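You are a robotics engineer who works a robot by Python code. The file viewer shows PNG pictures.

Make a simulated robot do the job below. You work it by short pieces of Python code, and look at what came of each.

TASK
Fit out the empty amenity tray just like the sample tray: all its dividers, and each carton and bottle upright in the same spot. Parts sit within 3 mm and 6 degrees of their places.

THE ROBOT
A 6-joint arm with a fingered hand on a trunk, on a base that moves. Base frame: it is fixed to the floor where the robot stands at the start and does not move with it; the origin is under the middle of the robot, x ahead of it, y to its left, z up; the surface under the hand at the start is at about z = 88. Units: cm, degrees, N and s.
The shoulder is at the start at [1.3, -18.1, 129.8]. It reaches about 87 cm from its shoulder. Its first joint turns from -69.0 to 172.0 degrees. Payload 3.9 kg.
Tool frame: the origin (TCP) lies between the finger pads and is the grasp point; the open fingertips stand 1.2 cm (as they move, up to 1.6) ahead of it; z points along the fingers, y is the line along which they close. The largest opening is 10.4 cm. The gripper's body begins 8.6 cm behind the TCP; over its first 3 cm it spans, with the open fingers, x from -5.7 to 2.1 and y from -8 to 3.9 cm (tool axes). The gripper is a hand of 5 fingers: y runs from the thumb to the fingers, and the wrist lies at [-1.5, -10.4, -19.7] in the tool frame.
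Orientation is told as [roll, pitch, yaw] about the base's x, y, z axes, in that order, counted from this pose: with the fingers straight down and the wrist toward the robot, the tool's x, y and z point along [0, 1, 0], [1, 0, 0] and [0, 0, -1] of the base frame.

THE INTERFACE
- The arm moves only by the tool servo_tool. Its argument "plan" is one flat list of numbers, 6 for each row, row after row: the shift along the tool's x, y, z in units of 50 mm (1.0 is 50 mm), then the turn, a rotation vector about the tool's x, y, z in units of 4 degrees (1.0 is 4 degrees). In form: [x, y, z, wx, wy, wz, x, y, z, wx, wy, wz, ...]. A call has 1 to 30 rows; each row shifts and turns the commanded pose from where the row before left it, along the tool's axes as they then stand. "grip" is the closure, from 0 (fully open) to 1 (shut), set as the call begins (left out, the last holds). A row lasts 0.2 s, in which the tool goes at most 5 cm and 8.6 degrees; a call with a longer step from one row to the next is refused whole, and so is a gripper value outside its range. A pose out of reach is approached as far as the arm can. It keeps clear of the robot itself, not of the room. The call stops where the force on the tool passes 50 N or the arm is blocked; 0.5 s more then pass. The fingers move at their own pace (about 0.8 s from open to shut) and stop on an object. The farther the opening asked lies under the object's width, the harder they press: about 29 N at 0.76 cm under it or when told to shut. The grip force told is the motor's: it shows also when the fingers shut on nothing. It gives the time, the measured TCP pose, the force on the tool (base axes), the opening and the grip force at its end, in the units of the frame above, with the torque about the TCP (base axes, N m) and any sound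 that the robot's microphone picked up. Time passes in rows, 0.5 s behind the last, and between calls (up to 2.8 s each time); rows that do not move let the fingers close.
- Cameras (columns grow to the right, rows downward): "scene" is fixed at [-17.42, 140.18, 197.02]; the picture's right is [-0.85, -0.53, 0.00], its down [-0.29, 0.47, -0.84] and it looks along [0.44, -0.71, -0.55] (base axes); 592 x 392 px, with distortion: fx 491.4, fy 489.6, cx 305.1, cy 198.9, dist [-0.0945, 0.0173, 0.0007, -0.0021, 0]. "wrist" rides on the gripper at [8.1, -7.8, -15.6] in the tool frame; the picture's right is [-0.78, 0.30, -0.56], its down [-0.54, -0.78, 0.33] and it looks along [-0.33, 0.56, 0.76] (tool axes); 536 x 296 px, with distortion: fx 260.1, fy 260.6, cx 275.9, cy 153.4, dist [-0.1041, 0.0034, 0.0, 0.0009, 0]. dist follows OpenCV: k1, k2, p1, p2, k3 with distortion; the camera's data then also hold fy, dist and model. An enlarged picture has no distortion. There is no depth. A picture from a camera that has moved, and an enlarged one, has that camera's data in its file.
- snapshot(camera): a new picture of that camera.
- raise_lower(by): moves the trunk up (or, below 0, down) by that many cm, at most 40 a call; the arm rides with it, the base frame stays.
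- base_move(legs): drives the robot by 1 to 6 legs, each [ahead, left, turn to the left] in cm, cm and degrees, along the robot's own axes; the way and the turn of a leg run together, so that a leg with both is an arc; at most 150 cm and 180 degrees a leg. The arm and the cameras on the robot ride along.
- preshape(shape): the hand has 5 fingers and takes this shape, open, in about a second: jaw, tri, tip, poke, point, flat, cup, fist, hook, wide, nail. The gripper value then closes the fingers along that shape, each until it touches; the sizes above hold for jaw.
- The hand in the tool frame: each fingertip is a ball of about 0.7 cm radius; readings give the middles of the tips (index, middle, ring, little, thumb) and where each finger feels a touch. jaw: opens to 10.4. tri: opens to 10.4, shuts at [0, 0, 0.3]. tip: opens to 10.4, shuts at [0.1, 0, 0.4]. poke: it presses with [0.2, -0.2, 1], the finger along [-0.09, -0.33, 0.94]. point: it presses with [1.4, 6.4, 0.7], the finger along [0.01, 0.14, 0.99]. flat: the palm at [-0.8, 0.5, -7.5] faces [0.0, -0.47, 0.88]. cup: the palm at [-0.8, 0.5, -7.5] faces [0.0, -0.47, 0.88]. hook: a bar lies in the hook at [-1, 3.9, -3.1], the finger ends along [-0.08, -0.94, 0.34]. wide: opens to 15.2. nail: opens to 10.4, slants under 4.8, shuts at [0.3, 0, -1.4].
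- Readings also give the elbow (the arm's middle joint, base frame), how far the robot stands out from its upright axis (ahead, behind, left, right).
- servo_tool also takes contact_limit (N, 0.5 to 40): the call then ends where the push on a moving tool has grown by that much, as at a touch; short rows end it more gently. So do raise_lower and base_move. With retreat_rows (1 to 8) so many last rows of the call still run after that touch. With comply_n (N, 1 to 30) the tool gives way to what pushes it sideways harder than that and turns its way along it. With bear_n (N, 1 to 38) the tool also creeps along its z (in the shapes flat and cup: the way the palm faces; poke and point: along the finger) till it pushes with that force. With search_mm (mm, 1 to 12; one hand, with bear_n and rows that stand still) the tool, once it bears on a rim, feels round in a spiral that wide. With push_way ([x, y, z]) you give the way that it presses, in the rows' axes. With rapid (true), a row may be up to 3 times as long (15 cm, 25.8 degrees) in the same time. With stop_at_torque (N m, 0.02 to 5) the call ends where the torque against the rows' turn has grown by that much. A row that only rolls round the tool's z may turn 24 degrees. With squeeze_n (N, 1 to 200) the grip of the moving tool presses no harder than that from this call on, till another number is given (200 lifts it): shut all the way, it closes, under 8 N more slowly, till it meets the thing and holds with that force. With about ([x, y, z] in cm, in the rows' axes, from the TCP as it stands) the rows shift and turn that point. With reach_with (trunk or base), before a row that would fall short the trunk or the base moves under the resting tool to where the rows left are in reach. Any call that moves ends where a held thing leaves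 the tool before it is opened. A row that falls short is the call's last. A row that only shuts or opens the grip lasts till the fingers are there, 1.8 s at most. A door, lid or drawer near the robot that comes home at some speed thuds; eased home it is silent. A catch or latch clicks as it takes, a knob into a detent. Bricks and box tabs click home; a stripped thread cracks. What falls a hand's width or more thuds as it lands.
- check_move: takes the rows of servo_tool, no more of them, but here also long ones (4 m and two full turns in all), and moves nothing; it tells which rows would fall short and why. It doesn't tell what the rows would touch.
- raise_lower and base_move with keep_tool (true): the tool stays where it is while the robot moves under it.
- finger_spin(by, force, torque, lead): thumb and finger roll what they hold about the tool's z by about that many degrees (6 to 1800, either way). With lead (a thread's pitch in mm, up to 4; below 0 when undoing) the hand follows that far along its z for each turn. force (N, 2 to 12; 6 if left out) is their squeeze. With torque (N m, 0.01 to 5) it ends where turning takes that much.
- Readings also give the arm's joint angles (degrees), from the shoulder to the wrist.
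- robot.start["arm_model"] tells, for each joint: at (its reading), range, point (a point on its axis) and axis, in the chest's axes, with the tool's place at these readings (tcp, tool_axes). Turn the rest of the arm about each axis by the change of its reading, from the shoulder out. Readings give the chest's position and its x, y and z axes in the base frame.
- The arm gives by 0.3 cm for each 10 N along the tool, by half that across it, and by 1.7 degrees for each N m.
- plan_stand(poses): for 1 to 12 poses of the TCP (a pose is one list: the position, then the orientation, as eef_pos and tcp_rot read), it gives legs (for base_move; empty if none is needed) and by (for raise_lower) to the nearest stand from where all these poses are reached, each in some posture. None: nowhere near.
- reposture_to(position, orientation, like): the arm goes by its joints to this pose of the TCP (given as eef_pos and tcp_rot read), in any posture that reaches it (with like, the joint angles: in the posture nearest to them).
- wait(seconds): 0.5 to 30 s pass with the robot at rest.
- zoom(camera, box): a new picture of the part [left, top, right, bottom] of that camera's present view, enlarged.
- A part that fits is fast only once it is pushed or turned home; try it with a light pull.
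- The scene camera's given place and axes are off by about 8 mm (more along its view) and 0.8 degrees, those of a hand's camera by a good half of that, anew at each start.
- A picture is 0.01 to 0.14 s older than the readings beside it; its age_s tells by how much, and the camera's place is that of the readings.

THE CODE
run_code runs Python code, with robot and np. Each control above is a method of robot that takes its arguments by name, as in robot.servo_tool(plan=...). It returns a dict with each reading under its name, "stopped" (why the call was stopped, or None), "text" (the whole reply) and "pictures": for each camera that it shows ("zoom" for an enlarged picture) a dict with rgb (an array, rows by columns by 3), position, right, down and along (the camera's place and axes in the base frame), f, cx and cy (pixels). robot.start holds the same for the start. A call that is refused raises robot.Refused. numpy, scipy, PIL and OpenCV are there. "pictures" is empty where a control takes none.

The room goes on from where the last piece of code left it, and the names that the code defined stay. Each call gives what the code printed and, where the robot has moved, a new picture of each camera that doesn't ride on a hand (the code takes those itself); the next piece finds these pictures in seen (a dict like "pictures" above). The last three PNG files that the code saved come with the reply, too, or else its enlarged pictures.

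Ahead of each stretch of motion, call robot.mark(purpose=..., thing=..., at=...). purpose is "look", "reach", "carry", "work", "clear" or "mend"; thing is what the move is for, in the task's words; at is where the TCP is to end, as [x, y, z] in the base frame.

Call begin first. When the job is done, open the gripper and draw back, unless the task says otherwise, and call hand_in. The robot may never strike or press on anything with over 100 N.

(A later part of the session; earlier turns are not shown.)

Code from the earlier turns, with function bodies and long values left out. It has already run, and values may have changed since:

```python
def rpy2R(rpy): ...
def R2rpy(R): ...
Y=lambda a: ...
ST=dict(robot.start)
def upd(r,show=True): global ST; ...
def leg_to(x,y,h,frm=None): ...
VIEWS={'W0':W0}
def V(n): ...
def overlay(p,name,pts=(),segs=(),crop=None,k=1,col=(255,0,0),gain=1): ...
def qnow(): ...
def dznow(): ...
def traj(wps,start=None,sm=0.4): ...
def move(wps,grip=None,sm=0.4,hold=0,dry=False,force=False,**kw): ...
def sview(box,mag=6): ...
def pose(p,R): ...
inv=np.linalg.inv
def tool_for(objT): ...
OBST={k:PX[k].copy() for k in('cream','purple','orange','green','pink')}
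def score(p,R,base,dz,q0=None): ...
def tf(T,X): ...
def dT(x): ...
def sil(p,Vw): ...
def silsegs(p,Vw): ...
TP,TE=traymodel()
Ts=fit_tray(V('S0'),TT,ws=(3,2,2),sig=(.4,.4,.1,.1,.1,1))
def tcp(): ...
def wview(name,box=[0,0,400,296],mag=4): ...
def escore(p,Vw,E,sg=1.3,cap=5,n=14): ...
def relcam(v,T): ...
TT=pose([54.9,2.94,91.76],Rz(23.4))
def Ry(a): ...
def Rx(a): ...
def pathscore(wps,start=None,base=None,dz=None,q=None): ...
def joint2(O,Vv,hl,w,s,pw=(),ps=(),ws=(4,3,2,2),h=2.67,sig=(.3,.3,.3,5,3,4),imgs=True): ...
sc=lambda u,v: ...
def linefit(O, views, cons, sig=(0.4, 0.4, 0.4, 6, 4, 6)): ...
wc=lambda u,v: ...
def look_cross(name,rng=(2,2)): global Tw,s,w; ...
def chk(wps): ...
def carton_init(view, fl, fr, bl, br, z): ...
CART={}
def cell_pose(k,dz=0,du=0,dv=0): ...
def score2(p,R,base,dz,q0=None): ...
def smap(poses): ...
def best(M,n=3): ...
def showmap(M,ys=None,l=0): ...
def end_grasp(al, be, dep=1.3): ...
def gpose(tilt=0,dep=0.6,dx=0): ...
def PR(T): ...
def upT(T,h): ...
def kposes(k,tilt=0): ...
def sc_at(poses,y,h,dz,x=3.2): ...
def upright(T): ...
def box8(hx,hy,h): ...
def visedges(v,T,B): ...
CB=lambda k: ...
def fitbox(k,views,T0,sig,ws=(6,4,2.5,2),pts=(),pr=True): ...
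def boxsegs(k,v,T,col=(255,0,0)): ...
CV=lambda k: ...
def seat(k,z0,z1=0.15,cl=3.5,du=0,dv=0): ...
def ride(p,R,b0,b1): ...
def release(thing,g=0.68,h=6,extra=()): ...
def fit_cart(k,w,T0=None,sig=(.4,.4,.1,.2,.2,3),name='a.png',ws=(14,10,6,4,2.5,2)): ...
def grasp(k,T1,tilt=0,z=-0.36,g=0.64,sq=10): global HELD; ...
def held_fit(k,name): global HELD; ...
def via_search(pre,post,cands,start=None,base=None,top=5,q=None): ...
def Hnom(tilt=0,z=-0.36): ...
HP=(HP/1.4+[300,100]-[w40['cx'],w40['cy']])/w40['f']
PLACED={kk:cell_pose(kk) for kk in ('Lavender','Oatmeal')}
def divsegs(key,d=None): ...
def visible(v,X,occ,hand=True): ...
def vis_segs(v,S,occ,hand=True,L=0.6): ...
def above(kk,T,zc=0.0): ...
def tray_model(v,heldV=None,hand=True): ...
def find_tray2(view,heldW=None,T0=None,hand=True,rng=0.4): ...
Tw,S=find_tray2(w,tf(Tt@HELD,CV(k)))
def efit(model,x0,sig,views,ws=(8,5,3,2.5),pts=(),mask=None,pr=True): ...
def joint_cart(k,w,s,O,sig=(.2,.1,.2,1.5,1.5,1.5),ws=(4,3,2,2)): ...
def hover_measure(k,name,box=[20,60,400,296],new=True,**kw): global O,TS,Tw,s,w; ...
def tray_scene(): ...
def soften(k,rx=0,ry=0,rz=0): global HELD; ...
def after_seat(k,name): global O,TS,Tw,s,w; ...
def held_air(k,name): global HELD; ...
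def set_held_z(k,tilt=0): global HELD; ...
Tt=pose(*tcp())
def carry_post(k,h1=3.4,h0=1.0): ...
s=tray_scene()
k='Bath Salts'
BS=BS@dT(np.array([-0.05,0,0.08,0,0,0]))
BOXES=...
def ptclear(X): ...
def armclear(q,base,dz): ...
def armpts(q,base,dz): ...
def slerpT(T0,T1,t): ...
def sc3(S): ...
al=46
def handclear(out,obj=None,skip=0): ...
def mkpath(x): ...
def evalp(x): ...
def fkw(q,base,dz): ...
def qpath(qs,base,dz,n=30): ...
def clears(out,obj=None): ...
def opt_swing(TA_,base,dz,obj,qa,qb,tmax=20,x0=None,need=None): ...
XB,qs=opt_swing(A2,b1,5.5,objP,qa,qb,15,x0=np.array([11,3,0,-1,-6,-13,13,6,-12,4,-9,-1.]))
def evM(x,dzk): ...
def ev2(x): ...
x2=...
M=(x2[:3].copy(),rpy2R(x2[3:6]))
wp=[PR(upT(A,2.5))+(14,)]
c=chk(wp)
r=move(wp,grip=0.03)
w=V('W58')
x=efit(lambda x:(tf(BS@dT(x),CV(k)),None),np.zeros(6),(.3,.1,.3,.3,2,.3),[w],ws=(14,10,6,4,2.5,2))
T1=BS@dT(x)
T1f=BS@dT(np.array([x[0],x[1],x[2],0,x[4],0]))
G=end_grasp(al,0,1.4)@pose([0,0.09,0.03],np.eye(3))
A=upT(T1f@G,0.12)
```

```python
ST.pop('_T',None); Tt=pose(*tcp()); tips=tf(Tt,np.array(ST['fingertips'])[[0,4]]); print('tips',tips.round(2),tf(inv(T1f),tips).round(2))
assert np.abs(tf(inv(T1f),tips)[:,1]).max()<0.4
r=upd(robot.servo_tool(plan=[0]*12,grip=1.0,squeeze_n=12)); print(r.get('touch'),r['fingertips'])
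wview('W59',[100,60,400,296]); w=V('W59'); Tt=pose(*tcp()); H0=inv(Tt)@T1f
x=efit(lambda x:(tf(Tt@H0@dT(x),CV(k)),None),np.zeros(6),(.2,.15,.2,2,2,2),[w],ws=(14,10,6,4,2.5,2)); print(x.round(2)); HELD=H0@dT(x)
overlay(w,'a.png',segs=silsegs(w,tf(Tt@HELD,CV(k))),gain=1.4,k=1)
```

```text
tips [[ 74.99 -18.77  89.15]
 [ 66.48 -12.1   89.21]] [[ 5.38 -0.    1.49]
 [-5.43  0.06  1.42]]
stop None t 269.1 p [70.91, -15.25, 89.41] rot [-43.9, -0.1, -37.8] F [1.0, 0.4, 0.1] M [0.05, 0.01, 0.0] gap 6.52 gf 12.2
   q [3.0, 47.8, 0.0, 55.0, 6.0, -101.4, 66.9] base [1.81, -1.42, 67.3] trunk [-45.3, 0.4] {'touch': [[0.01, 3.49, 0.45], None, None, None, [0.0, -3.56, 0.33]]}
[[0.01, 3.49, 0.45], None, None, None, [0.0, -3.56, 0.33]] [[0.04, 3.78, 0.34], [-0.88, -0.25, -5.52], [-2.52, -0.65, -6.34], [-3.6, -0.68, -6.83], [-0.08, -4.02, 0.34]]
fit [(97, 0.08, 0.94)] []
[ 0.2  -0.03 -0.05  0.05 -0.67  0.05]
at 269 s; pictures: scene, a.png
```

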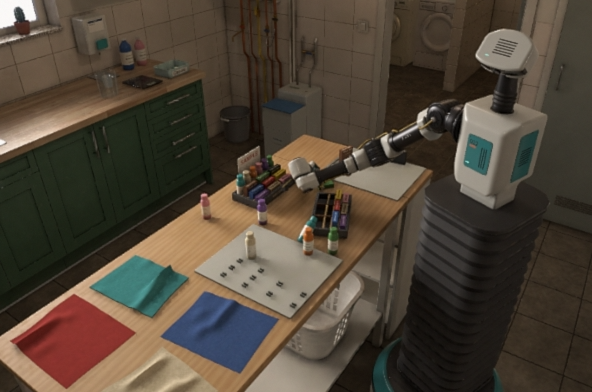

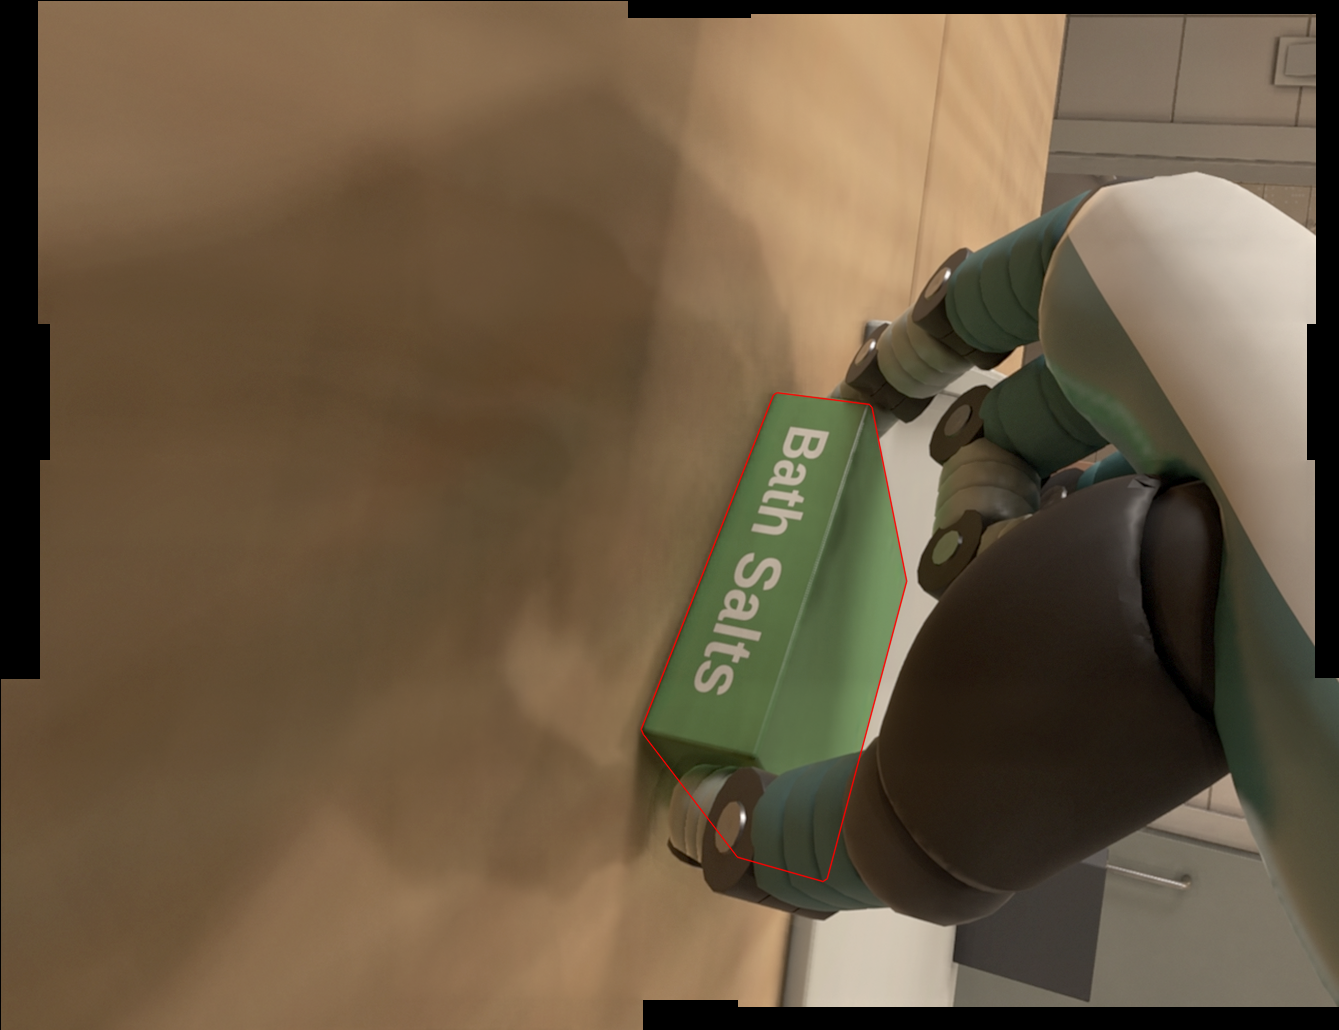

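```python
ST.pop('_T',None); p,R=tcp(); b1=ST['robot x, y, heading']; dz=dznow()
robot.mark(purpose="carry",thing="Bath Salts carton",at=list(map(float,tool_for(TT@cell_pose(k))[0])))
r=move([(p+[0,0,2.4],R,7)]); print(r.get('touch'))
wview('W60',[100,60,400,296]); w=V('W60'); Tt=pose(*tcp()); H0=HELD.copy()
x=efit(lambda x:(tf(Tt@H0@dT(x),CV(k)),None),np.zeros(6),(.15,.15,.15,4,2,2),[w],ws=(14,10,6,4,2.5,2)); print(x.round(2)); HELD=H0@dT(x)
overlay(w,'a.png',segs=silsegs(w,tf(Tt@HELD,CV(k))),gain=1.4,crop=(450,250,1200,1000))
ST.pop('_T',None); A2=pose(*tcp()); objP=tf(HELD,box8(3.5,1,6.8))
B=pose(*tool_for(TT@cell_pose(k))); B2=upT(B,2.68+3.7); print(B[:3,3],R2rpy(B[:3,:3]))
qa=score2(*PR(A2),b1,dz,qnow())[1]; qb=score2(*PR(B2),b1,dz)[1]
print([np.round(score(*PR(T),b1,dz,qb)[0],1) for T in (B,upT(B,4),B2)])
XB,qs=opt_swing(A2,b1,dz,objP,qa,qb,15,x0=XB)
```

```text
rows 4 min margin 12 at 3, max dq 4, lowest elbow [ 43.22 -11.82 113.04] end q [   2.   50.   57.    8. -103.   66.]
stop None t 270.5 p [71.12, -15.24, 91.9] rot [-44.3, 0.1, -37.9] F [0.1, -0.4, -1.0] M [0.01, 0.0, -0.01] gap 6.52 gf 12.0
   q [0.0, 51.1, 0.0, 60.9, 10.2, -105.5, 67.3] base [1.81, -1.42, 67.3] trunk [-45.3, 0.4] {'touch': [[0.0, 3.51, 0.36], None, None, None, [-0.01, -3.5, 0.3]]}
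   err [0.21 0.01 0.09] [-0.19  0.4  -0.1 ]
[[0.0, 3.51, 0.36], None, None, None, [-0.01, -3.5, 0.3]]
fit [(89, 0.74, 0.7)] []
[-0.1   0.21 -0.27  3.   -2.02 -1.34]
[55.68  3.33 94.37] [ 43.07  -2.4  112.08]
[array([12.2,  4.5,  7.9]), array([15.7,  4.6, 11.4]), array([17.8,  4.2, 13.6])]
[  8.  11.   5.  14.  -4. -34.  15.   4.   3.   3. -14.  -4.] 4.38 [  8.    3.2   9.2  28.  168.9] [1.9 1.7 1.9 2.6 3.6 4.2 4.1 3.7 3.7 2.7 2.6 2.7 2.9 3.  3.1 3.1 2.8 2.1 1.5 1.1]
at 270 s; pictures: scene, a.png
```

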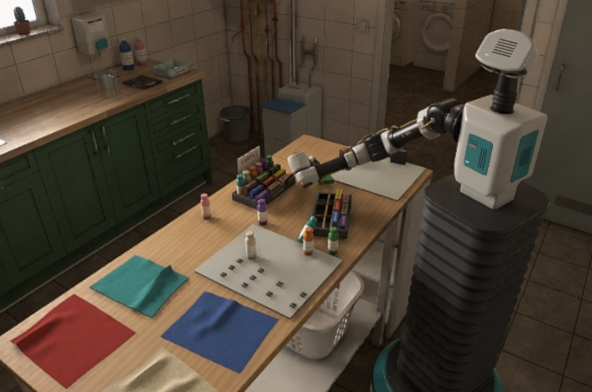

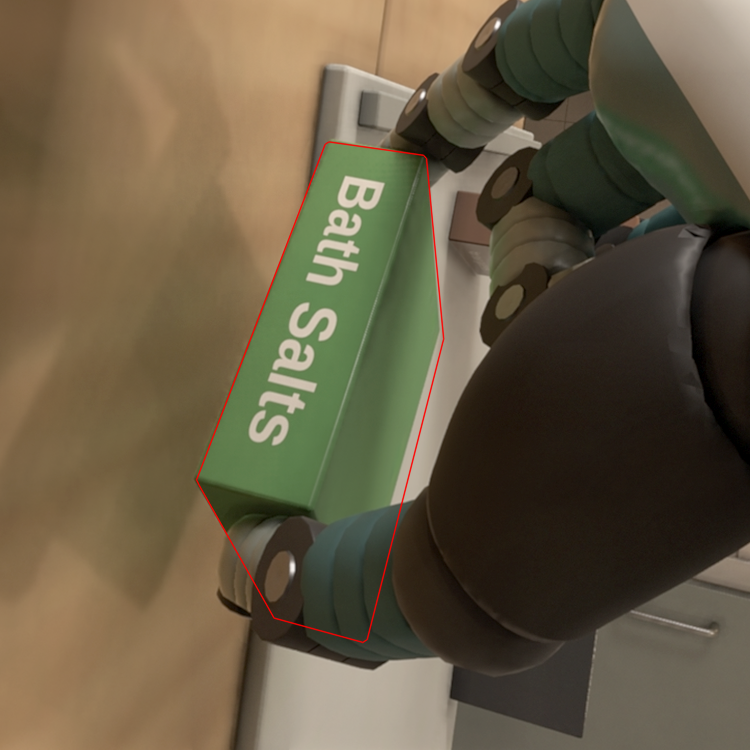

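```python
def pivot(H,a,c=np.array([0,0,0.33])):
    return pose(c,np.eye(3))@pose([0,0,0],Ry(a))@pose(-c,np.eye(3))@H
def fit_pivot(w,H0,rng_=np.arange(-25,25.1,1.),sig=(.08,.08,.08,1.5,1.2,1.2)):
    Tt=pose(*tcp()); Vv=CV(k); hp=(HP*w['f']+[w['cx'],w['cy']]).astype(np.float32)
    c=sorted([(escore(w,tf(Tt@pivot(H0,a),Vv),sil(w,tf(Tt@pivot(H0,a),Vv)),2.2,5,n=24),a) for a in rng_],reverse=True); H1=pivot(H0,c[0][1])
    x=efit(lambda x:(tf(Tt@H1@dT(x),Vv),None),np.zeros(6),sig,[w],ws=(6,4,2.5,2)); print('pivot',c[0][1],x.round(2)); return H1@dT(x)
ST['_T']=pose(*VIEWS['W60']['tcp']); Ha=fit_pivot(w,H0)
wview('W61',[100,60,400,296]); w=V('W61'); Hb=fit_pivot(w,H0); Tt=pose(*tcp())
overlay(w,'a.png',segs=silsegs(w,tf(Tt@Hb,CV(k))),gain=1.4,crop=(450,250,1200,1000)); print(tf(Tt@Hb,box8(3.5,1,6.8))[:,2].round(2))
```

```text
fit [(99, 0.15, 0.9)] []
pivot 4.0 [-0.   -0.01 -0.    0.43  0.14  0.19]
fit [(97, 0.14, 0.92)] []
pivot 5.0 [-0.   -0.03 -0.01 -0.55  0.08  0.18]
[90.65 90.16 92.65 92.16 90.66 90.17 92.65 92.16]
at 270 s; pictures: a.png
```

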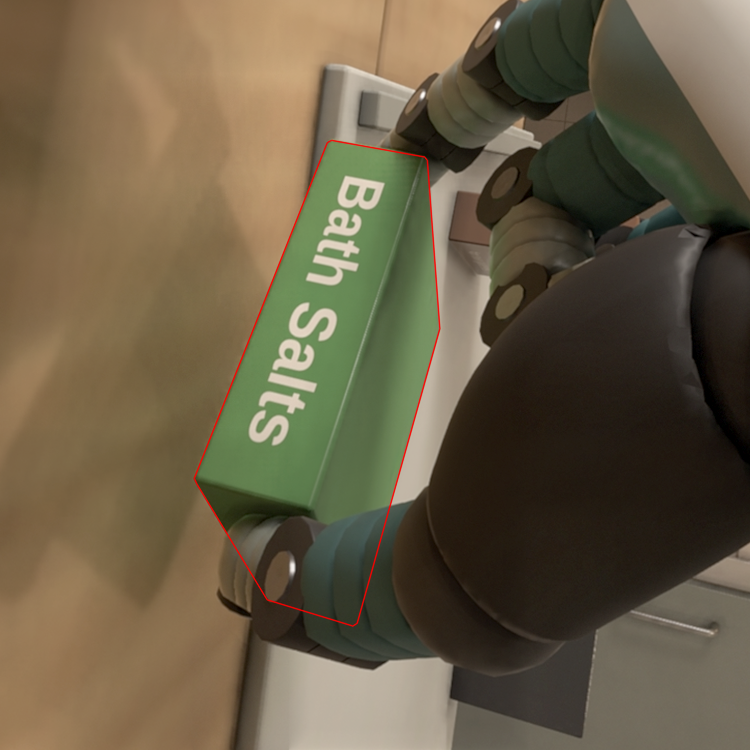

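```python
HELD=pivot(H0,2.0); ST.pop('_T',None); A2=pose(*tcp())
objP=np.vstack([tf(pivot(H0,a),box8(3.5,1,6.8)) for a in (0,6)])
B=pose(*tool_for(TT@cell_pose(k))); B2=upT(B,2.68+3.5); qb=score2(*PR(B2),b1,dz)[1]
XB,qs=opt_swing(A2,b1,dz,objP,qa,qb,12,x0=XB,need=np.minimum(2.6,np.minimum(1.2+0.3*np.arange(20),0.6+0.6*np.arange(20)[::-1])))
Q,out=qpath(qs,b1,dz,16); wps=[o+(16,38) for o in out[:-1]]+[PR(B2)+(10,30)]
c=chk(wps); print(c,pathscore(wps),clears(traj(wps)[1],objP).round(1)); assert c.startswith('every') and len(traj(wps)[1])<=30
r=move(wps); print(r.get('touch'))
wview('W62',[20,20,420,296]); w=V('W62'); s=tray_scene()
overlay(w,'a.png',segs=silsegs(w,tf(pose(*tcp())@HELD,CV(k)))+[(tf(TT,TP)[i],tf(TT,TP)[j],(0,255,0)) for i,j in TE],gain=1.4,k=0.9)
overlay(relcam(s,Ts),'b.png',segs=silsegs(relcam(s,Ts),tf(inv(TT)@pose(*tcp())@HELD,CV(k))),gain=1.5,k=2)
```

```text
[  5.   9.   7.  16.  -2. -46.  16.   7.  -0.  -8. -11.   5.] 4.38 [  8.1   3.2   8.8  28.2 166.9] [1.3 1.6 1.9 2.4 3.  3.4 3.9 4.  4.2 3.4 2.6 2.6 2.8 2.9 2.9 2.9 2.9 2.9 1.7 0.8]
every row is in reach (array([8.4, 3.2, 6.6]), 25) [1.1 1.2 1.3 1.5 1.7 1.9 2.2 2.6 3.  3.4 3.8 4.  4.1 3.4 2.6 2.6 2.8 2.9 2.9 2.9 2.9 2.3 1.4 0.9 0.8]
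rows 25 min margin 8 at 15, max dq 6, lowest elbow [ 43.94 -13.08 114.17] end q [  -2.   71.   68.  125. -101.  -51.]
stop None t 275.9 p [55.54, 3.19, 100.84] rot [44.1, -0.4, 113.4] F [-0.8, -0.7, -1.1] M [-0.01, 0.0, 0.0] gap 6.56 gf 12.2
   q [-7.3, 74.4, 0.0, 71.6, 129.6, -96.5, -51.5] base [1.81, -1.42, 67.3] trunk [-45.3, 0.4] {'touch': [[-0.01, 3.57, 0.37], None, None, None, [-0.14, -3.52, 0.29]]}
   err [-0.31 -0.05  0.02] [0.03 0.07 0.05]
[[-0.01, 3.57, 0.37], None, None, None, [-0.14, -3.52, 0.29]]
tray moved by (u,v,yaw) [-0.    0.03  0.04]
at 276 s; pictures: scene, a.png, b.png
```

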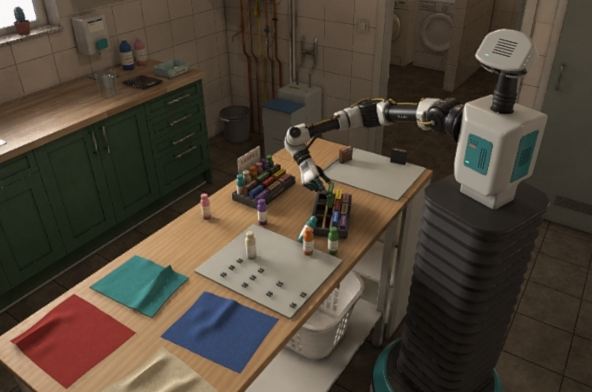

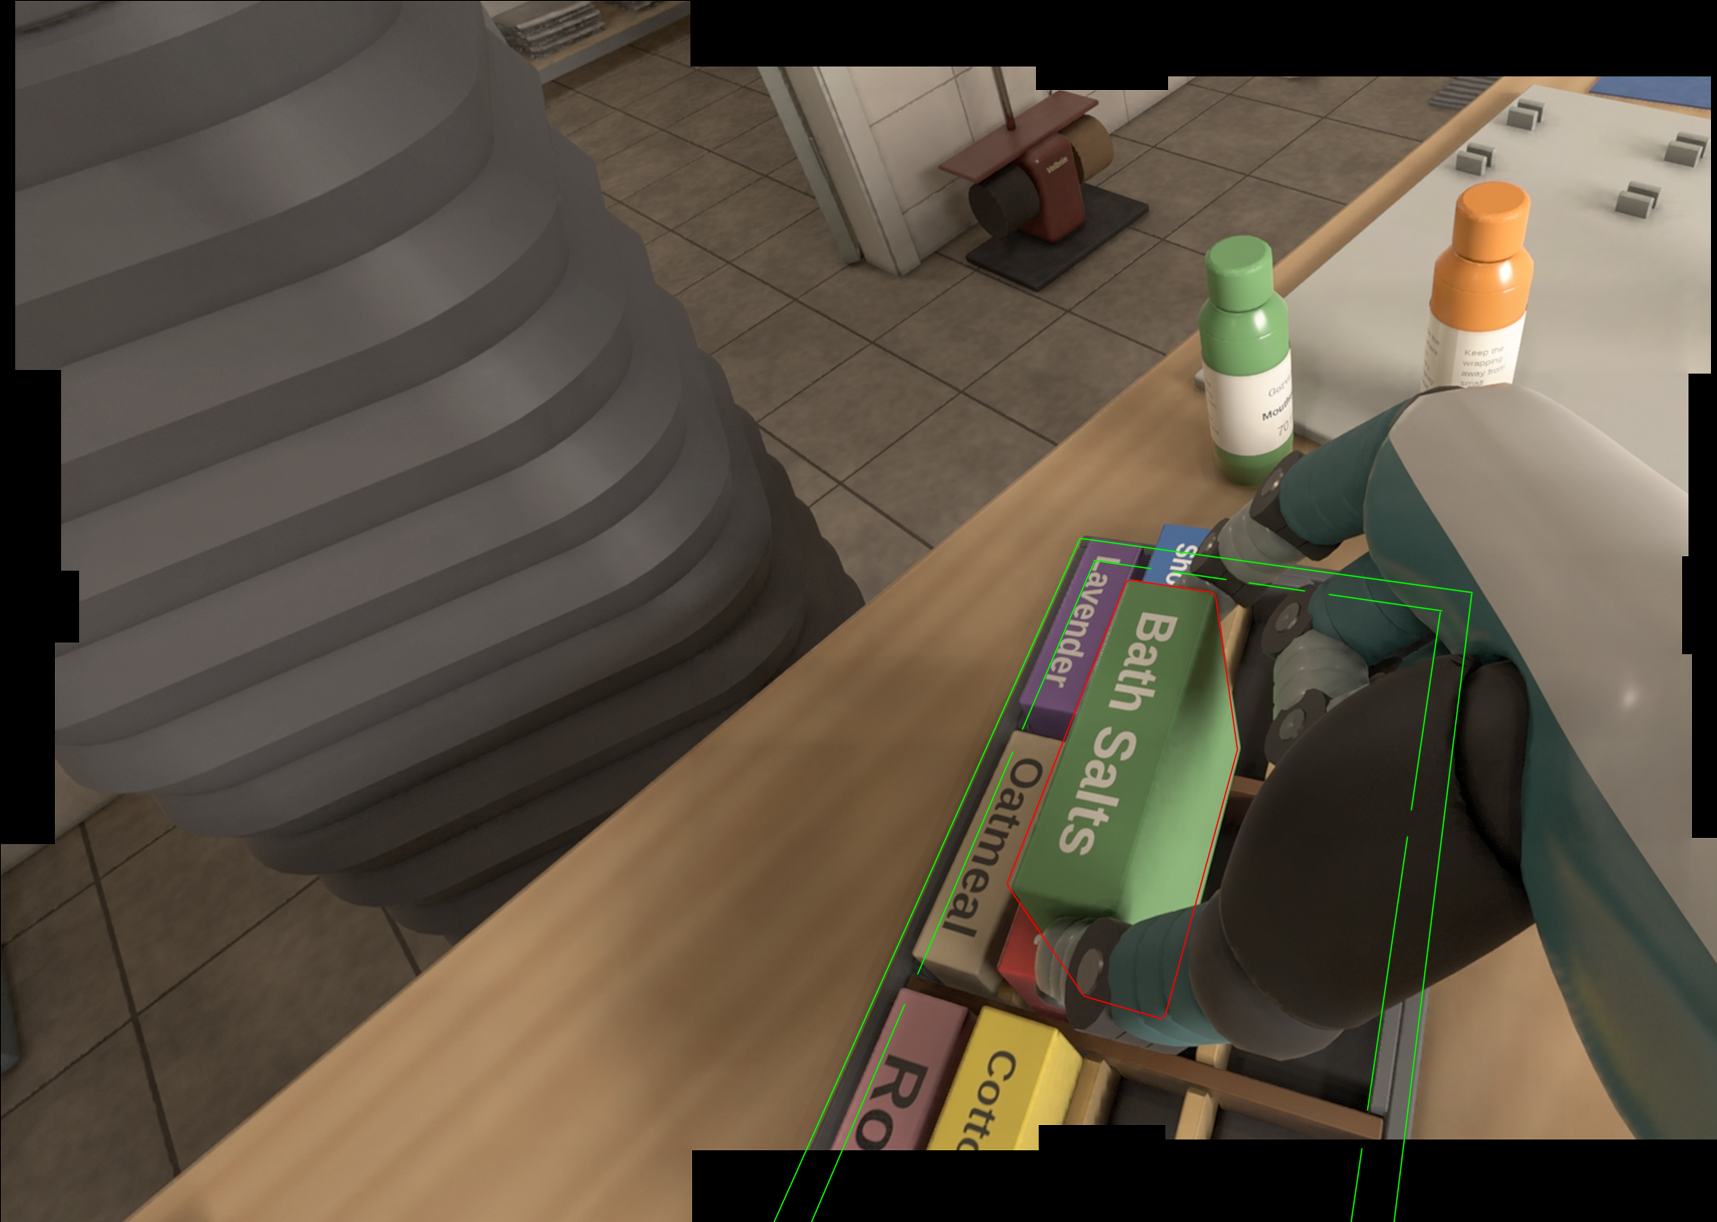

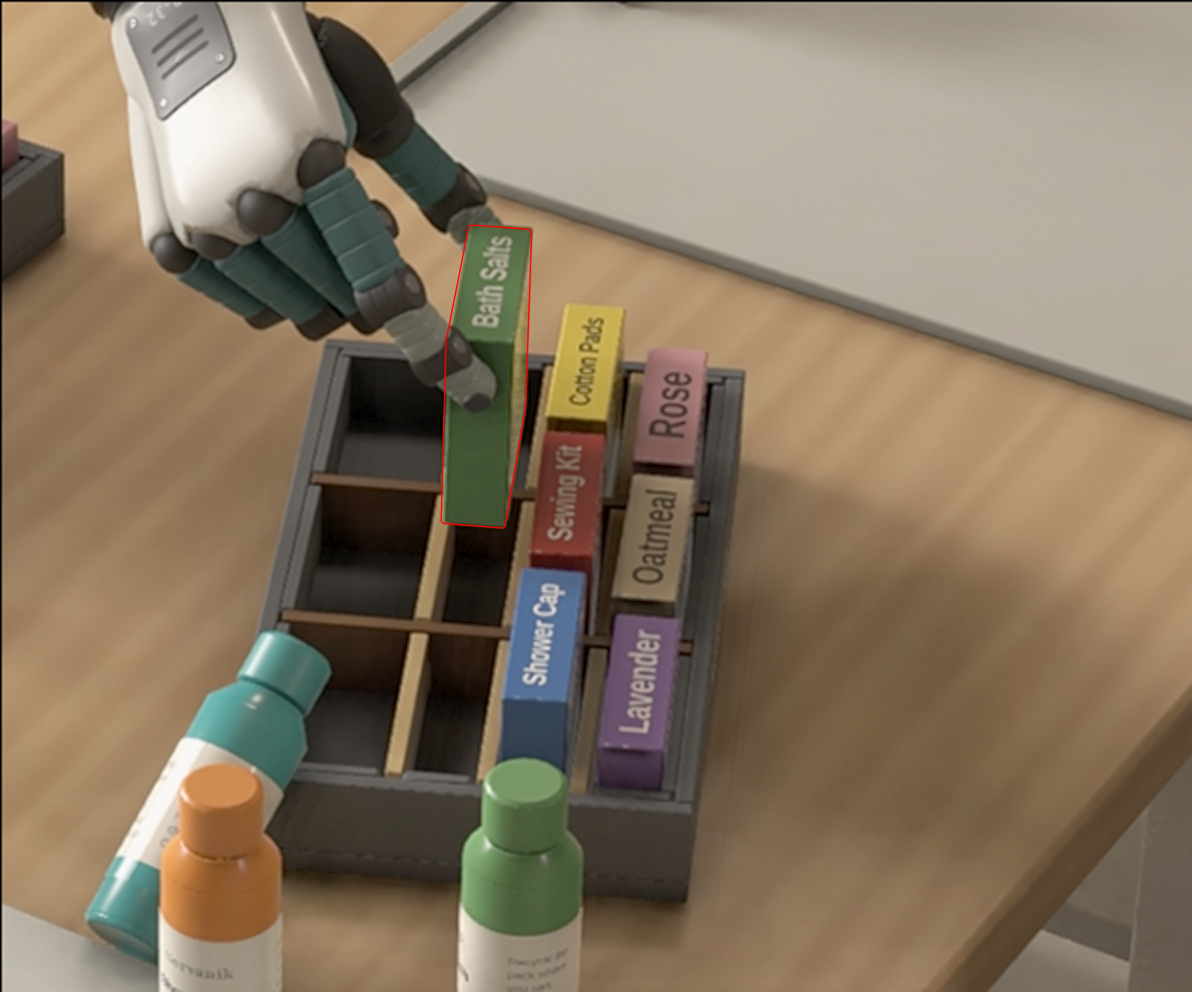

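```python
hover_measure(k,'W62',new=False)
r=move([tool_for(Tw@cell_pose(k,dz=2.68+0.75))+(5,)])
hover_measure(k,'W63',box=[150,60,420,296])
```

```text
tray 3.58 [54.93  3.05 91.73] [-0.03 -0.03 23.38] 18
fit [(97, 0.35, 0.94), (51, 0.41, 0.9)] []
slide -0.04 d [-0.01  0.02  0.07] | +end bottom [-0.11  3.42  3.55]  -end bottom [-0.06 -3.58  3.39]  top mid [-0.15 -0.23 10.27]
held [ 1.04  0.1  -0.62] [-35.3 -34.4  84.4]
rows 5 min margin 12 at 4, max dq 5, lowest elbow [ 47.98 -15.64 121.57] end q [   2.   65.   64.  118. -103.  -51.]
stop None t 277.3 p [55.74, 3.33, 97.89] rot [44.6, 0.7, 113.4] F [0.3, -0.4, -1.1] M [-0.01, 0.0, -0.01] gap 6.56 gf 11.8
   q [-1.3, 67.4, 0.0, 67.9, 120.4, -100.3, -50.4] base [1.81, -1.42, 67.3] trunk [-45.3, 0.4] {'touch': [[0.03, 3.61, 0.35], None, None, None, [-0.03, -3.55, 0.3]]}
   err [-0.12  0.   -0.22] [0.11 0.05 0.38]
tray moved by (u,v,yaw) [0.   0.03 0.05]
tray 3.41 [54.86  3.06 91.62] [-0.04 -0.1  23.47] 18
fit [(99, 0.35, 0.88), (55, 0.52, 0.82)] []
slide 0.04 d [ 0.02 -0.   -0.01] | +end bottom [0.02 3.45 0.65]  -end bottom [ 0.04 -3.55  0.73]  top mid [0.03 0.03 7.49]
held [ 1.05  0.12 -0.62] [-34.9 -34.9  84.8]
at 277 s; pictures: scene, a.png, b.png
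```

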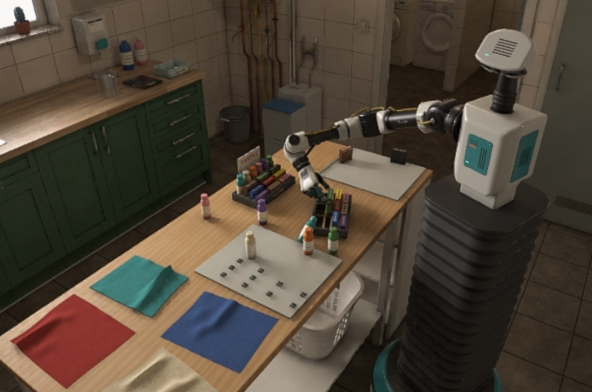

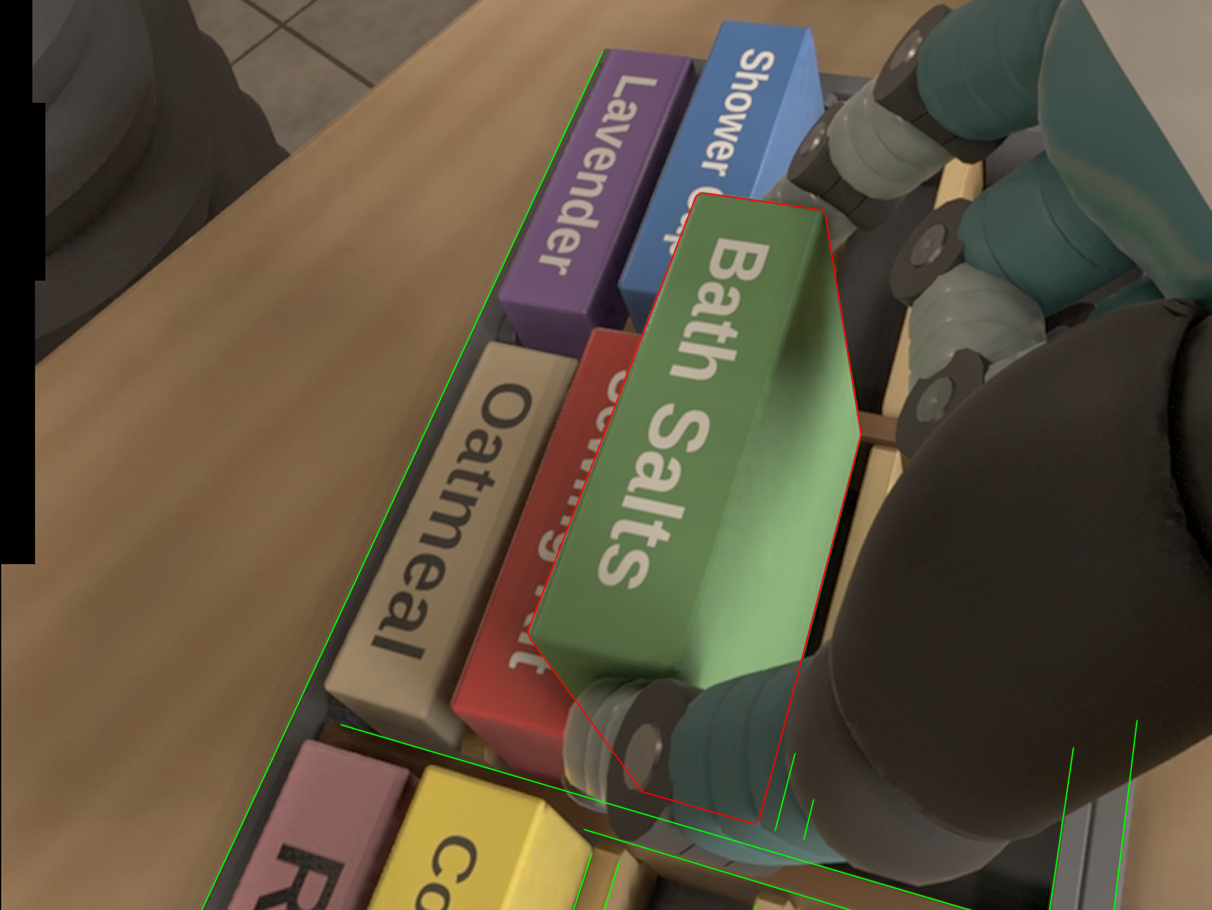

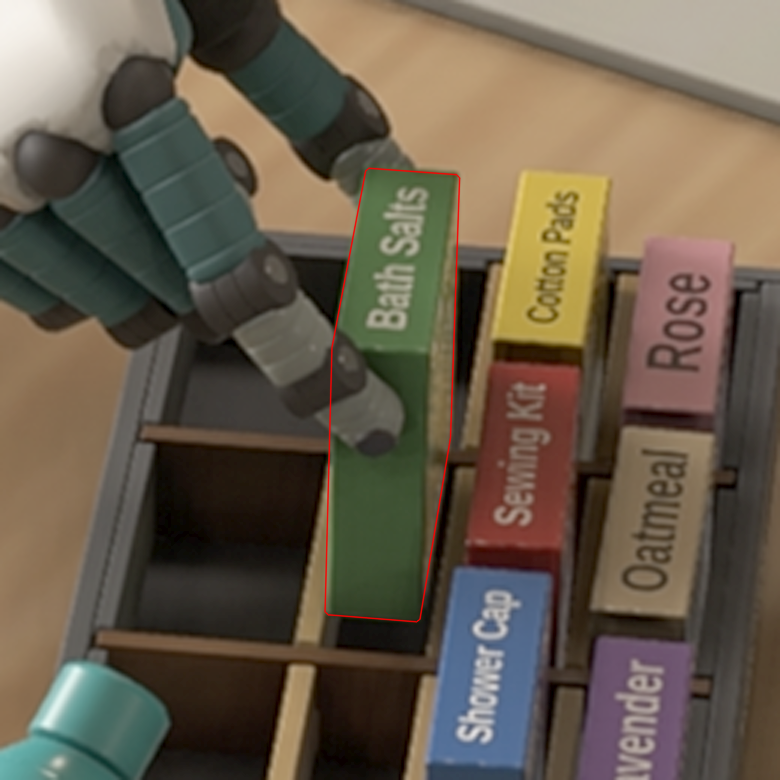

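```python
r=move([tool_for(Tw@cell_pose(k,dz=0.0))+(3,)],sm=0.2,contact_limit=3.5); print(r.get('touch'))
d=after_seat(k,'W64')
```

```text
rows 7 min margin 9 at 6, max dq 4, lowest elbow [ 47.06 -13.44 118.74] end q [   7.   59.   57.  109. -106.  -55.]
stop None t 279.1 p [55.75, 3.38, 94.81] rot [44.3, 0.5, 112.9] F [0.5, -0.2, 1.6] M [0.07, 0.03, -0.03] gap 6.56 gf 11.8
   q [2.4, 61.9, 0.0, 62.8, 113.8, -102.0, -53.2] base [1.81, -1.42, 67.3] trunk [-45.3, 0.4] {'touch': [[-0.02, 3.54, 0.44], None, None, None, [0.0, -3.49, 0.26]]}
   err [-0.04  0.05  0.25] [-0.22 -0.37 -0.42]
[[-0.02, 3.54, 0.44], None, None, None, [0.0, -3.49, 0.26]]
tray moved by (u,v,yaw) [-0.    0.03  0.02]
tray 3.51 [54.82  3.04 91.56] [-0.02 -0.28 23.3 ] 20
offset from seat [-0.02  0.02  0.16]
at 279 s; pictures: scene, a.png, b.png
```

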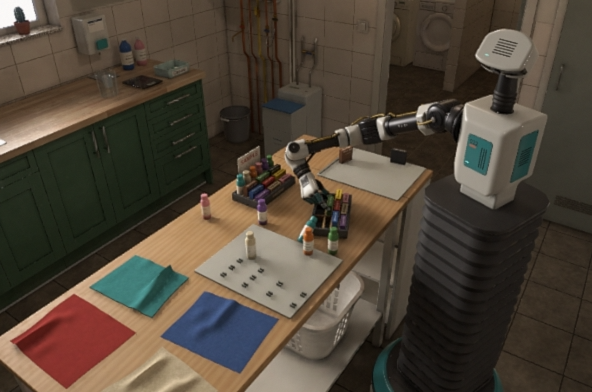

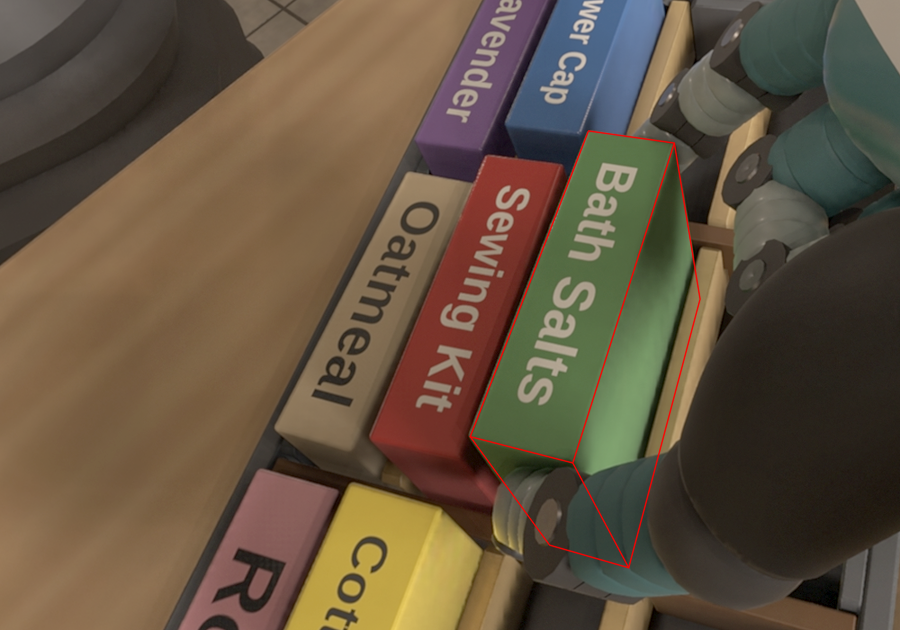

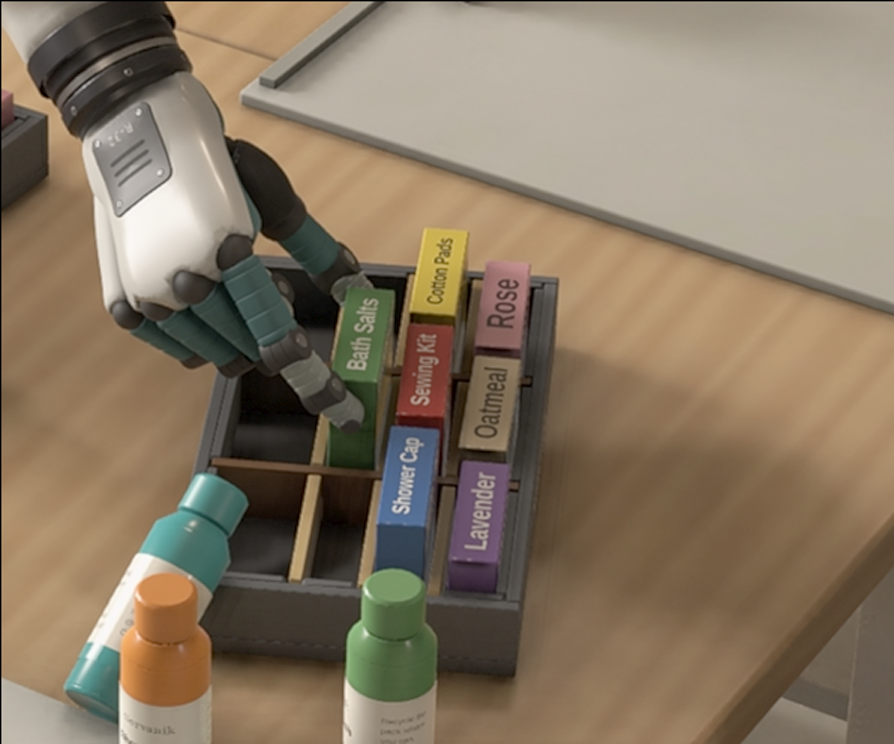

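```python
PLACED['Bath Salts']=cell_pose('Bath Salts'); BOXES['row3']=(TT@pose([0.66,0,0],np.eye(3)),[1.05,11.5],95.95)
ST.pop('_T',None); p,R=tcp(); b0=ST['robot x, y, heading']; dz=dznow(); k='Sleep Mask'; A=CART[k]['T']@inv(Hnom(0,-0.3))
post=[PR(upT(A,5))+(22,42),PR(upT(A,3))+(10,)]
for L in [(p+[0,0,6],R),(p+[0,1,6],rpy2R([30,0,116])),(p+[-1,3,6],rpy2R([20,0,120]))]:
    pre=[(p+[0,0,0.01],R,0.03),(p+[0,0,2.2],R,10),L]; q=qnow()
    for o in traj(pre)[1]: q=score(*o,b0,dz,q)[1]
    for b1 in ([3,-44,26],[3,-47,30],[3,-40,22]):
        st=ride(*L,b0,b1); print(pathscore(pre)[0],b1,st[0].round(0),R2rpy(st[1]).round(0),pathscore(post+[PR(A)],st,b1,dz,q))
for y in (-47,-44,-41):
    print(y,'SM place',[(h,round(sc_at(kposes('Sleep Mask',0)[1],y,h,dz,3),1)) for h in (50,54,58,62)],'Mitt pick',[(h,round(sc_at(kposes('Shoe Mitt',0)[0],y,h,dz,3),1)) for h in (50,54,58,62)],'Mitt place',[(h,round(sc_at(kposes('Shoe Mitt',0)[1],y,h,dz,3),1)) for h in (58,62,66,70,76)])
```

```text
[10.3  4.4  8.4] [3, -44, 26] [ 47. -76. 101.] [44.  0. 72.] (array([18.4,  3.9, 14.9]), 10)
[10.3  4.4  8.4] [3, -47, 30] [ 49. -76. 101.] [44.  1. 76.] (array([18.8,  3.4, 14.6]), 10)
[10.3  4.4  8.4] [3, -40, 22] [ 44. -75. 101.] [44.  0. 68.] (array([18. ,  4.2, 15.5]), 10)
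[10.3  1.5  8.4] [3, -44, 26] [ 47. -75. 101.] [30.  0. 75.] (array([14.8,  0.5, 14.9]), 10)
[10.3  1.5  8.4] [3, -47, 30] [ 49. -75. 101.] [30.  0. 79.] (array([-99.,   0.,   0.]), 2)
[10.3  1.5  8.4] [3, -40, 22] [ 45. -74. 101.] [30.  0. 71.] (array([19.1,  1.2, 15.5]), 10)
[-99.   0.   0.] [3, -44, 26] [ 48. -73. 101.] [20.  0. 79.] (array([-99,   0,   0]), 1)
[-99.   0.   0.] [3, -47, 30] [ 50. -73. 101.] [20.  0. 83.] (array([-99,   0,   0]), 1)
[-99.   0.   0.] [3, -40, 22] [ 46. -72. 101.] [20.  0. 75.] (array([-99,   0,   0]), 1)
-47 SM place [(50, np.float64(1.1)), (54, np.float64(1.4)), (58, np.float64(1.9)), (62, np.float64(2.3))] Mitt pick [(50, np.float64(1.9)), (54, np.float64(1.8)), (58, np.float64(1.7)), (62, np.float64(1.1))] Mitt place [(58, -9), (62, -9), (66, -9), (70, -9), (76, np.float64(0.9))]
-44 SM place [(50, np.float64(1.2)), (54, np.float64(1.6)), (58, np.float64(2.0)), (62, np.float64(2.5))] Mitt pick [(50, np.float64(1.9)), (54, np.float64(1.8)), (58, np.float64(1.3)), (62, -9)] Mitt place [(58, -9), (62, -9), (66, np.float64(0.7)), (70, np.float64(1.3)), (76, np.float64(1.8))]
-41 SM place [(50, np.float64(1.3)), (54, np.float64(1.7)), (58, np.float64(2.2)), (62, np.float64(2.7))] Mitt pick [(50, np.float64(1.9)), (54, np.float64(1.4)), (58, np.float64(0.5)), (62, -9)] Mitt place [(58, np.float64(0.9)), (62, np.float64(1.3)), (66, np.float64(1.7)), (70, np.float64(2.0)), (76, np.float64(2.3))]
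at 279 s; pictures: none, as the robot has not moved
```

```python
r=release('Bath Salts carton',g=0.17,h=6)
s=tray_scene(); overlay(s,'b.png',gain=1.5,k=1.5)
robot.mark(purpose="reach",thing="Sleep Mask carton",at=list(map(float,A[:3,3])))
mid=[1.4,-22,46]; b1=[2.8,-43,25]
r=upd(robot.base_move(legs=[leg_to(*mid),leg_to(*b1,frm=mid)]))
r=upd(robot.preshape(shape='tri'))
c=chk(post); print(c,pathscore(post+[PR(A)])); assert c.startswith('every') and pathscore(post)[0].min()>2.3
r=move(post,grip=0.58)
wview('W65',[60,60,400,296]); w=V('W65'); T1=fit_cart(k,w)
```

```text
rows 6 min margin 10 at 0, max dq 5, lowest elbow [ 47.14 -13.95 119.07] end q [  -3.   71.   69.  125. -100.  -50.]
stop None t 281.4 p [55.83, 3.43, 100.74] rot [44.3, 0.5, 112.9] F [-0.5, -0.4, -1.2] M [-0.01, -0.02, 0.01] gap 8.77 gf 0.0
   q [-6.2, 73.8, 0.0, 71.6, 128.2, -96.8, -49.9] base [1.81, -1.42, 67.3] trunk [-45.3, 0.4] {}
   err [ 0.08  0.05 -0.07] [0. 0. 0.]
tray moved by (u,v,yaw) [-0.    0.03  0.03]
stop None t 285.7 p [46.81, -74.64, 100.82] rot [44.5, 0.3, 71.8] F [-0.2, 0.9, -0.2] M [0.01, -0.03, -0.03] gap 8.77 gf 0.2
   q [-6.3, 73.7, 0.0, 71.6, 128.6, -96.9, -50.0] base [3.72, -42.6, 26.5] trunk [-45.3, 0.4] {}
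stop None t 286.6 p [46.97, -74.78, 100.8] rot [44.5, 0.2, 71.8] F [0.7, -0.2, -0.1] M [0.01, -0.01, -0.02] gap 9.55 gf 0.1
   q [-5.9, 73.5, 0.0, 71.2, 128.3, -97.2, -50.1] base [3.72, -42.6, 26.5] trunk [-45.3, 0.4] {}
every row is in reach (array([20.1,  3. , 15.5]), 10)
rows 9 min margin 20 at 0, max dq 15, lowest elbow [ 26.19 -79.44 113.44] end q [ -1.  49. 119.  79. -80. -44.]
stop None t 289.1 p [49.61, -51.21, 98.49] rot [0.1, -0.9, 94.6] F [0.4, -0.4, 0.7] M [0.01, -0.02, 0.0] gap 4.3 gf 0.0
   q [0.7, 46.2, 0.0, 118.7, 76.8, -82.9, -43.4] base [3.72, -42.6, 26.5] trunk [-45.3, 0.4] {}
   err [-0.14 -0.02  0.14] [-0.11  0.09 -0.05]
fit [(94, 0.32, 0.94)] []
coarse [0.36 0.24 0.  ] dx [-0.04  0.07 -0.07  0.86  0.02 -0.2 ] T [ 49.41 -51.    95.72] [ 0.   0.9 94.9] pic-eef [ 0.03 -0.09 -0.14]
at 289 s; pictures: scene, b.png, a.png
```

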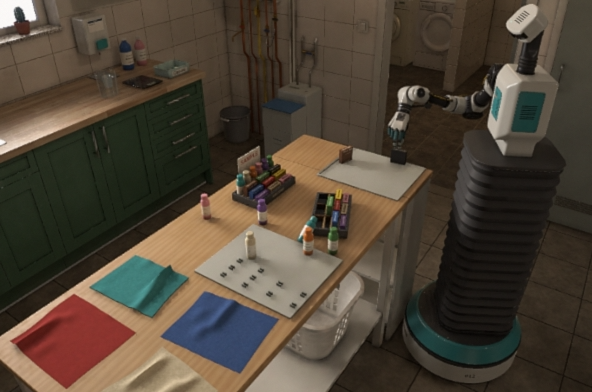

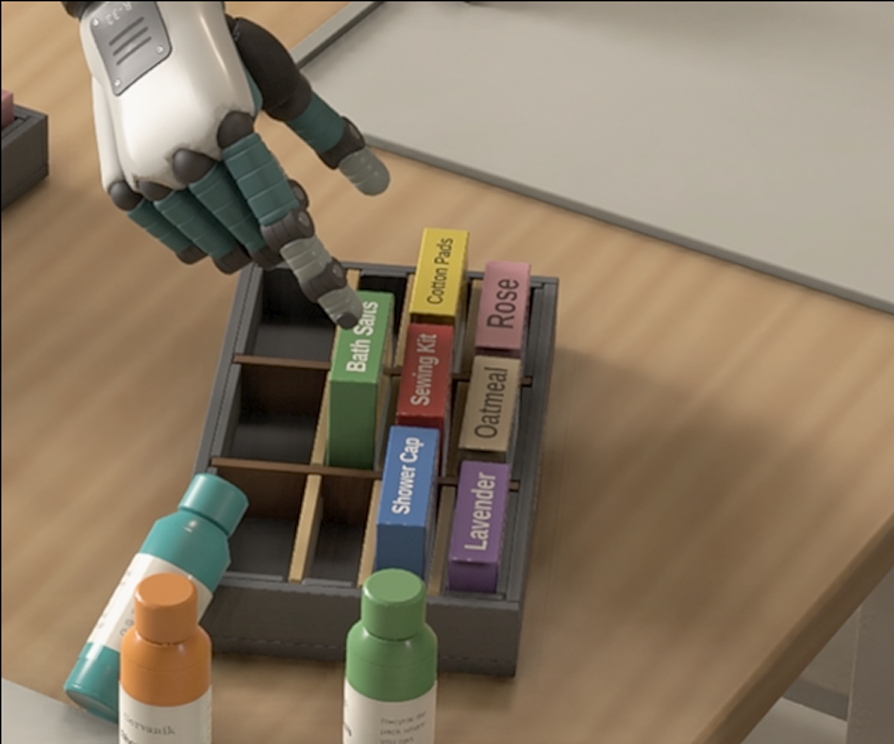

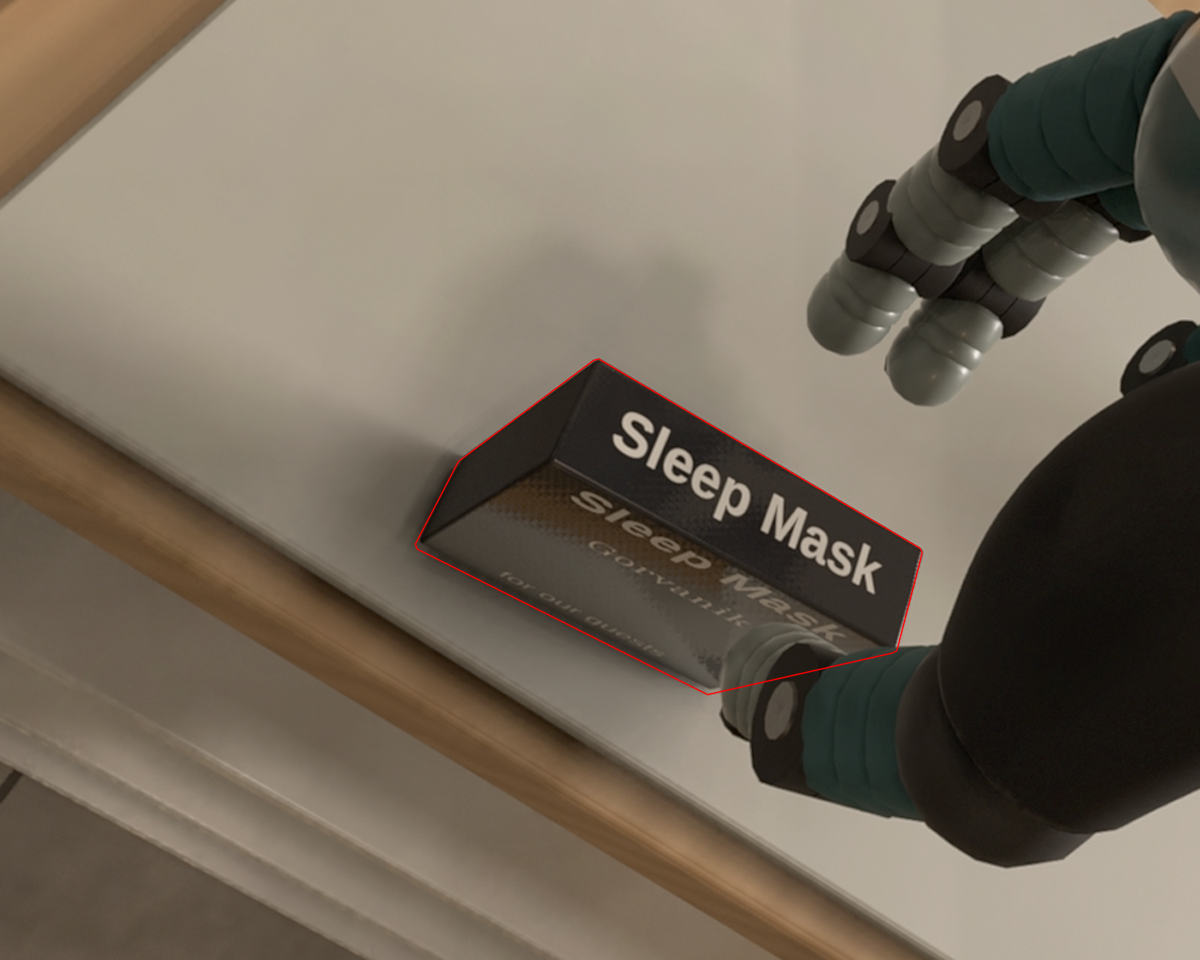

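```python
OBST.pop('mask',None)
A=grasp(k,T1,tilt=0,z=-0.38); p,R=set_held_z(k)
robot.mark(purpose="carry",thing="Sleep Mask carton",at=list(map(float,tool_for(TT@cell_pose(k))[0])))
b0=ST['robot x, y, heading']; b1=[b0[0],b0[1],54]; dz=dznow()
L=(p+[2.5,0.5,6.5],Y(88)); pre=[(p+[0,0,2],R,12),L+(18,)]; q=qnow()
for o in traj(pre)[1]: q=score(*o,b0,dz,q)[1]
post=carry_post(k,4.8,1.1); st=ride(*L,b0,b1); ps=pathscore(post,st,b1,dz,q); objP=tf(HELD,box8(3.5,1,6.8))
print(pathscore(pre),st[0],ps,clears(traj(post,st)[1],objP).round(1)); assert ps[0].min()>2.3 and pathscore(pre)[0].min()>2.3
```

```text
rows 4 min margin 25 at 0, max dq 3, lowest elbow [ 24.87 -77.71 111.16] end q [ -2.  44. 116.  75. -81. -48.]
stop None t 290.4 p [49.4, -50.65, 95.31] rot [0.1, -1.0, 95.1] F [0.7, -0.3, -0.6] M [0.0, 0.01, 0.02] gap 3.68 gf 0.0
   q [0.1, 40.1, 0.0, 115.7, 71.8, -84.5, -47.8] base [3.72, -42.6, 26.5] trunk [-45.3, 0.4] {}
   err [-0.01  0.26 -0.03] [-0.01  0.1   0.25]
stop None t 292.4 p [49.39, -50.63, 95.32] rot [0.1, -1.0, 95.1] F [-0.5, 0.3, -0.2] M [0.0, -0.01, 0.01] gap 1.3 gf 10.0
   q [0.1, 40.0, 0.0, 115.7, 71.9, -84.5, -47.8] base [3.72, -42.6, 26.5] trunk [-45.3, 0.4] {'touch': [[0.88, 0.88, 0.4], [-0.86, 0.92, 0.45], None, None, [0.03, -1.07, 0.34]]}
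[[0.88, 0.88, 0.4], [-0.86, 0.92, 0.45], None, None, [0.03, -1.07, 0.34]]
held z -0.38
(array([24.2,  6.1, 16.1]), 5) [ 49.92 -27.04 101.82] (array([15.4,  6.3,  9.8]), 16) [6.4 6.5 6.6 6.7 6.8 6.  3.7 1.8 1.6 1.7 0.7 0.3 0.  0.  0.  0. ]
at 292 s; pictures: scene
```

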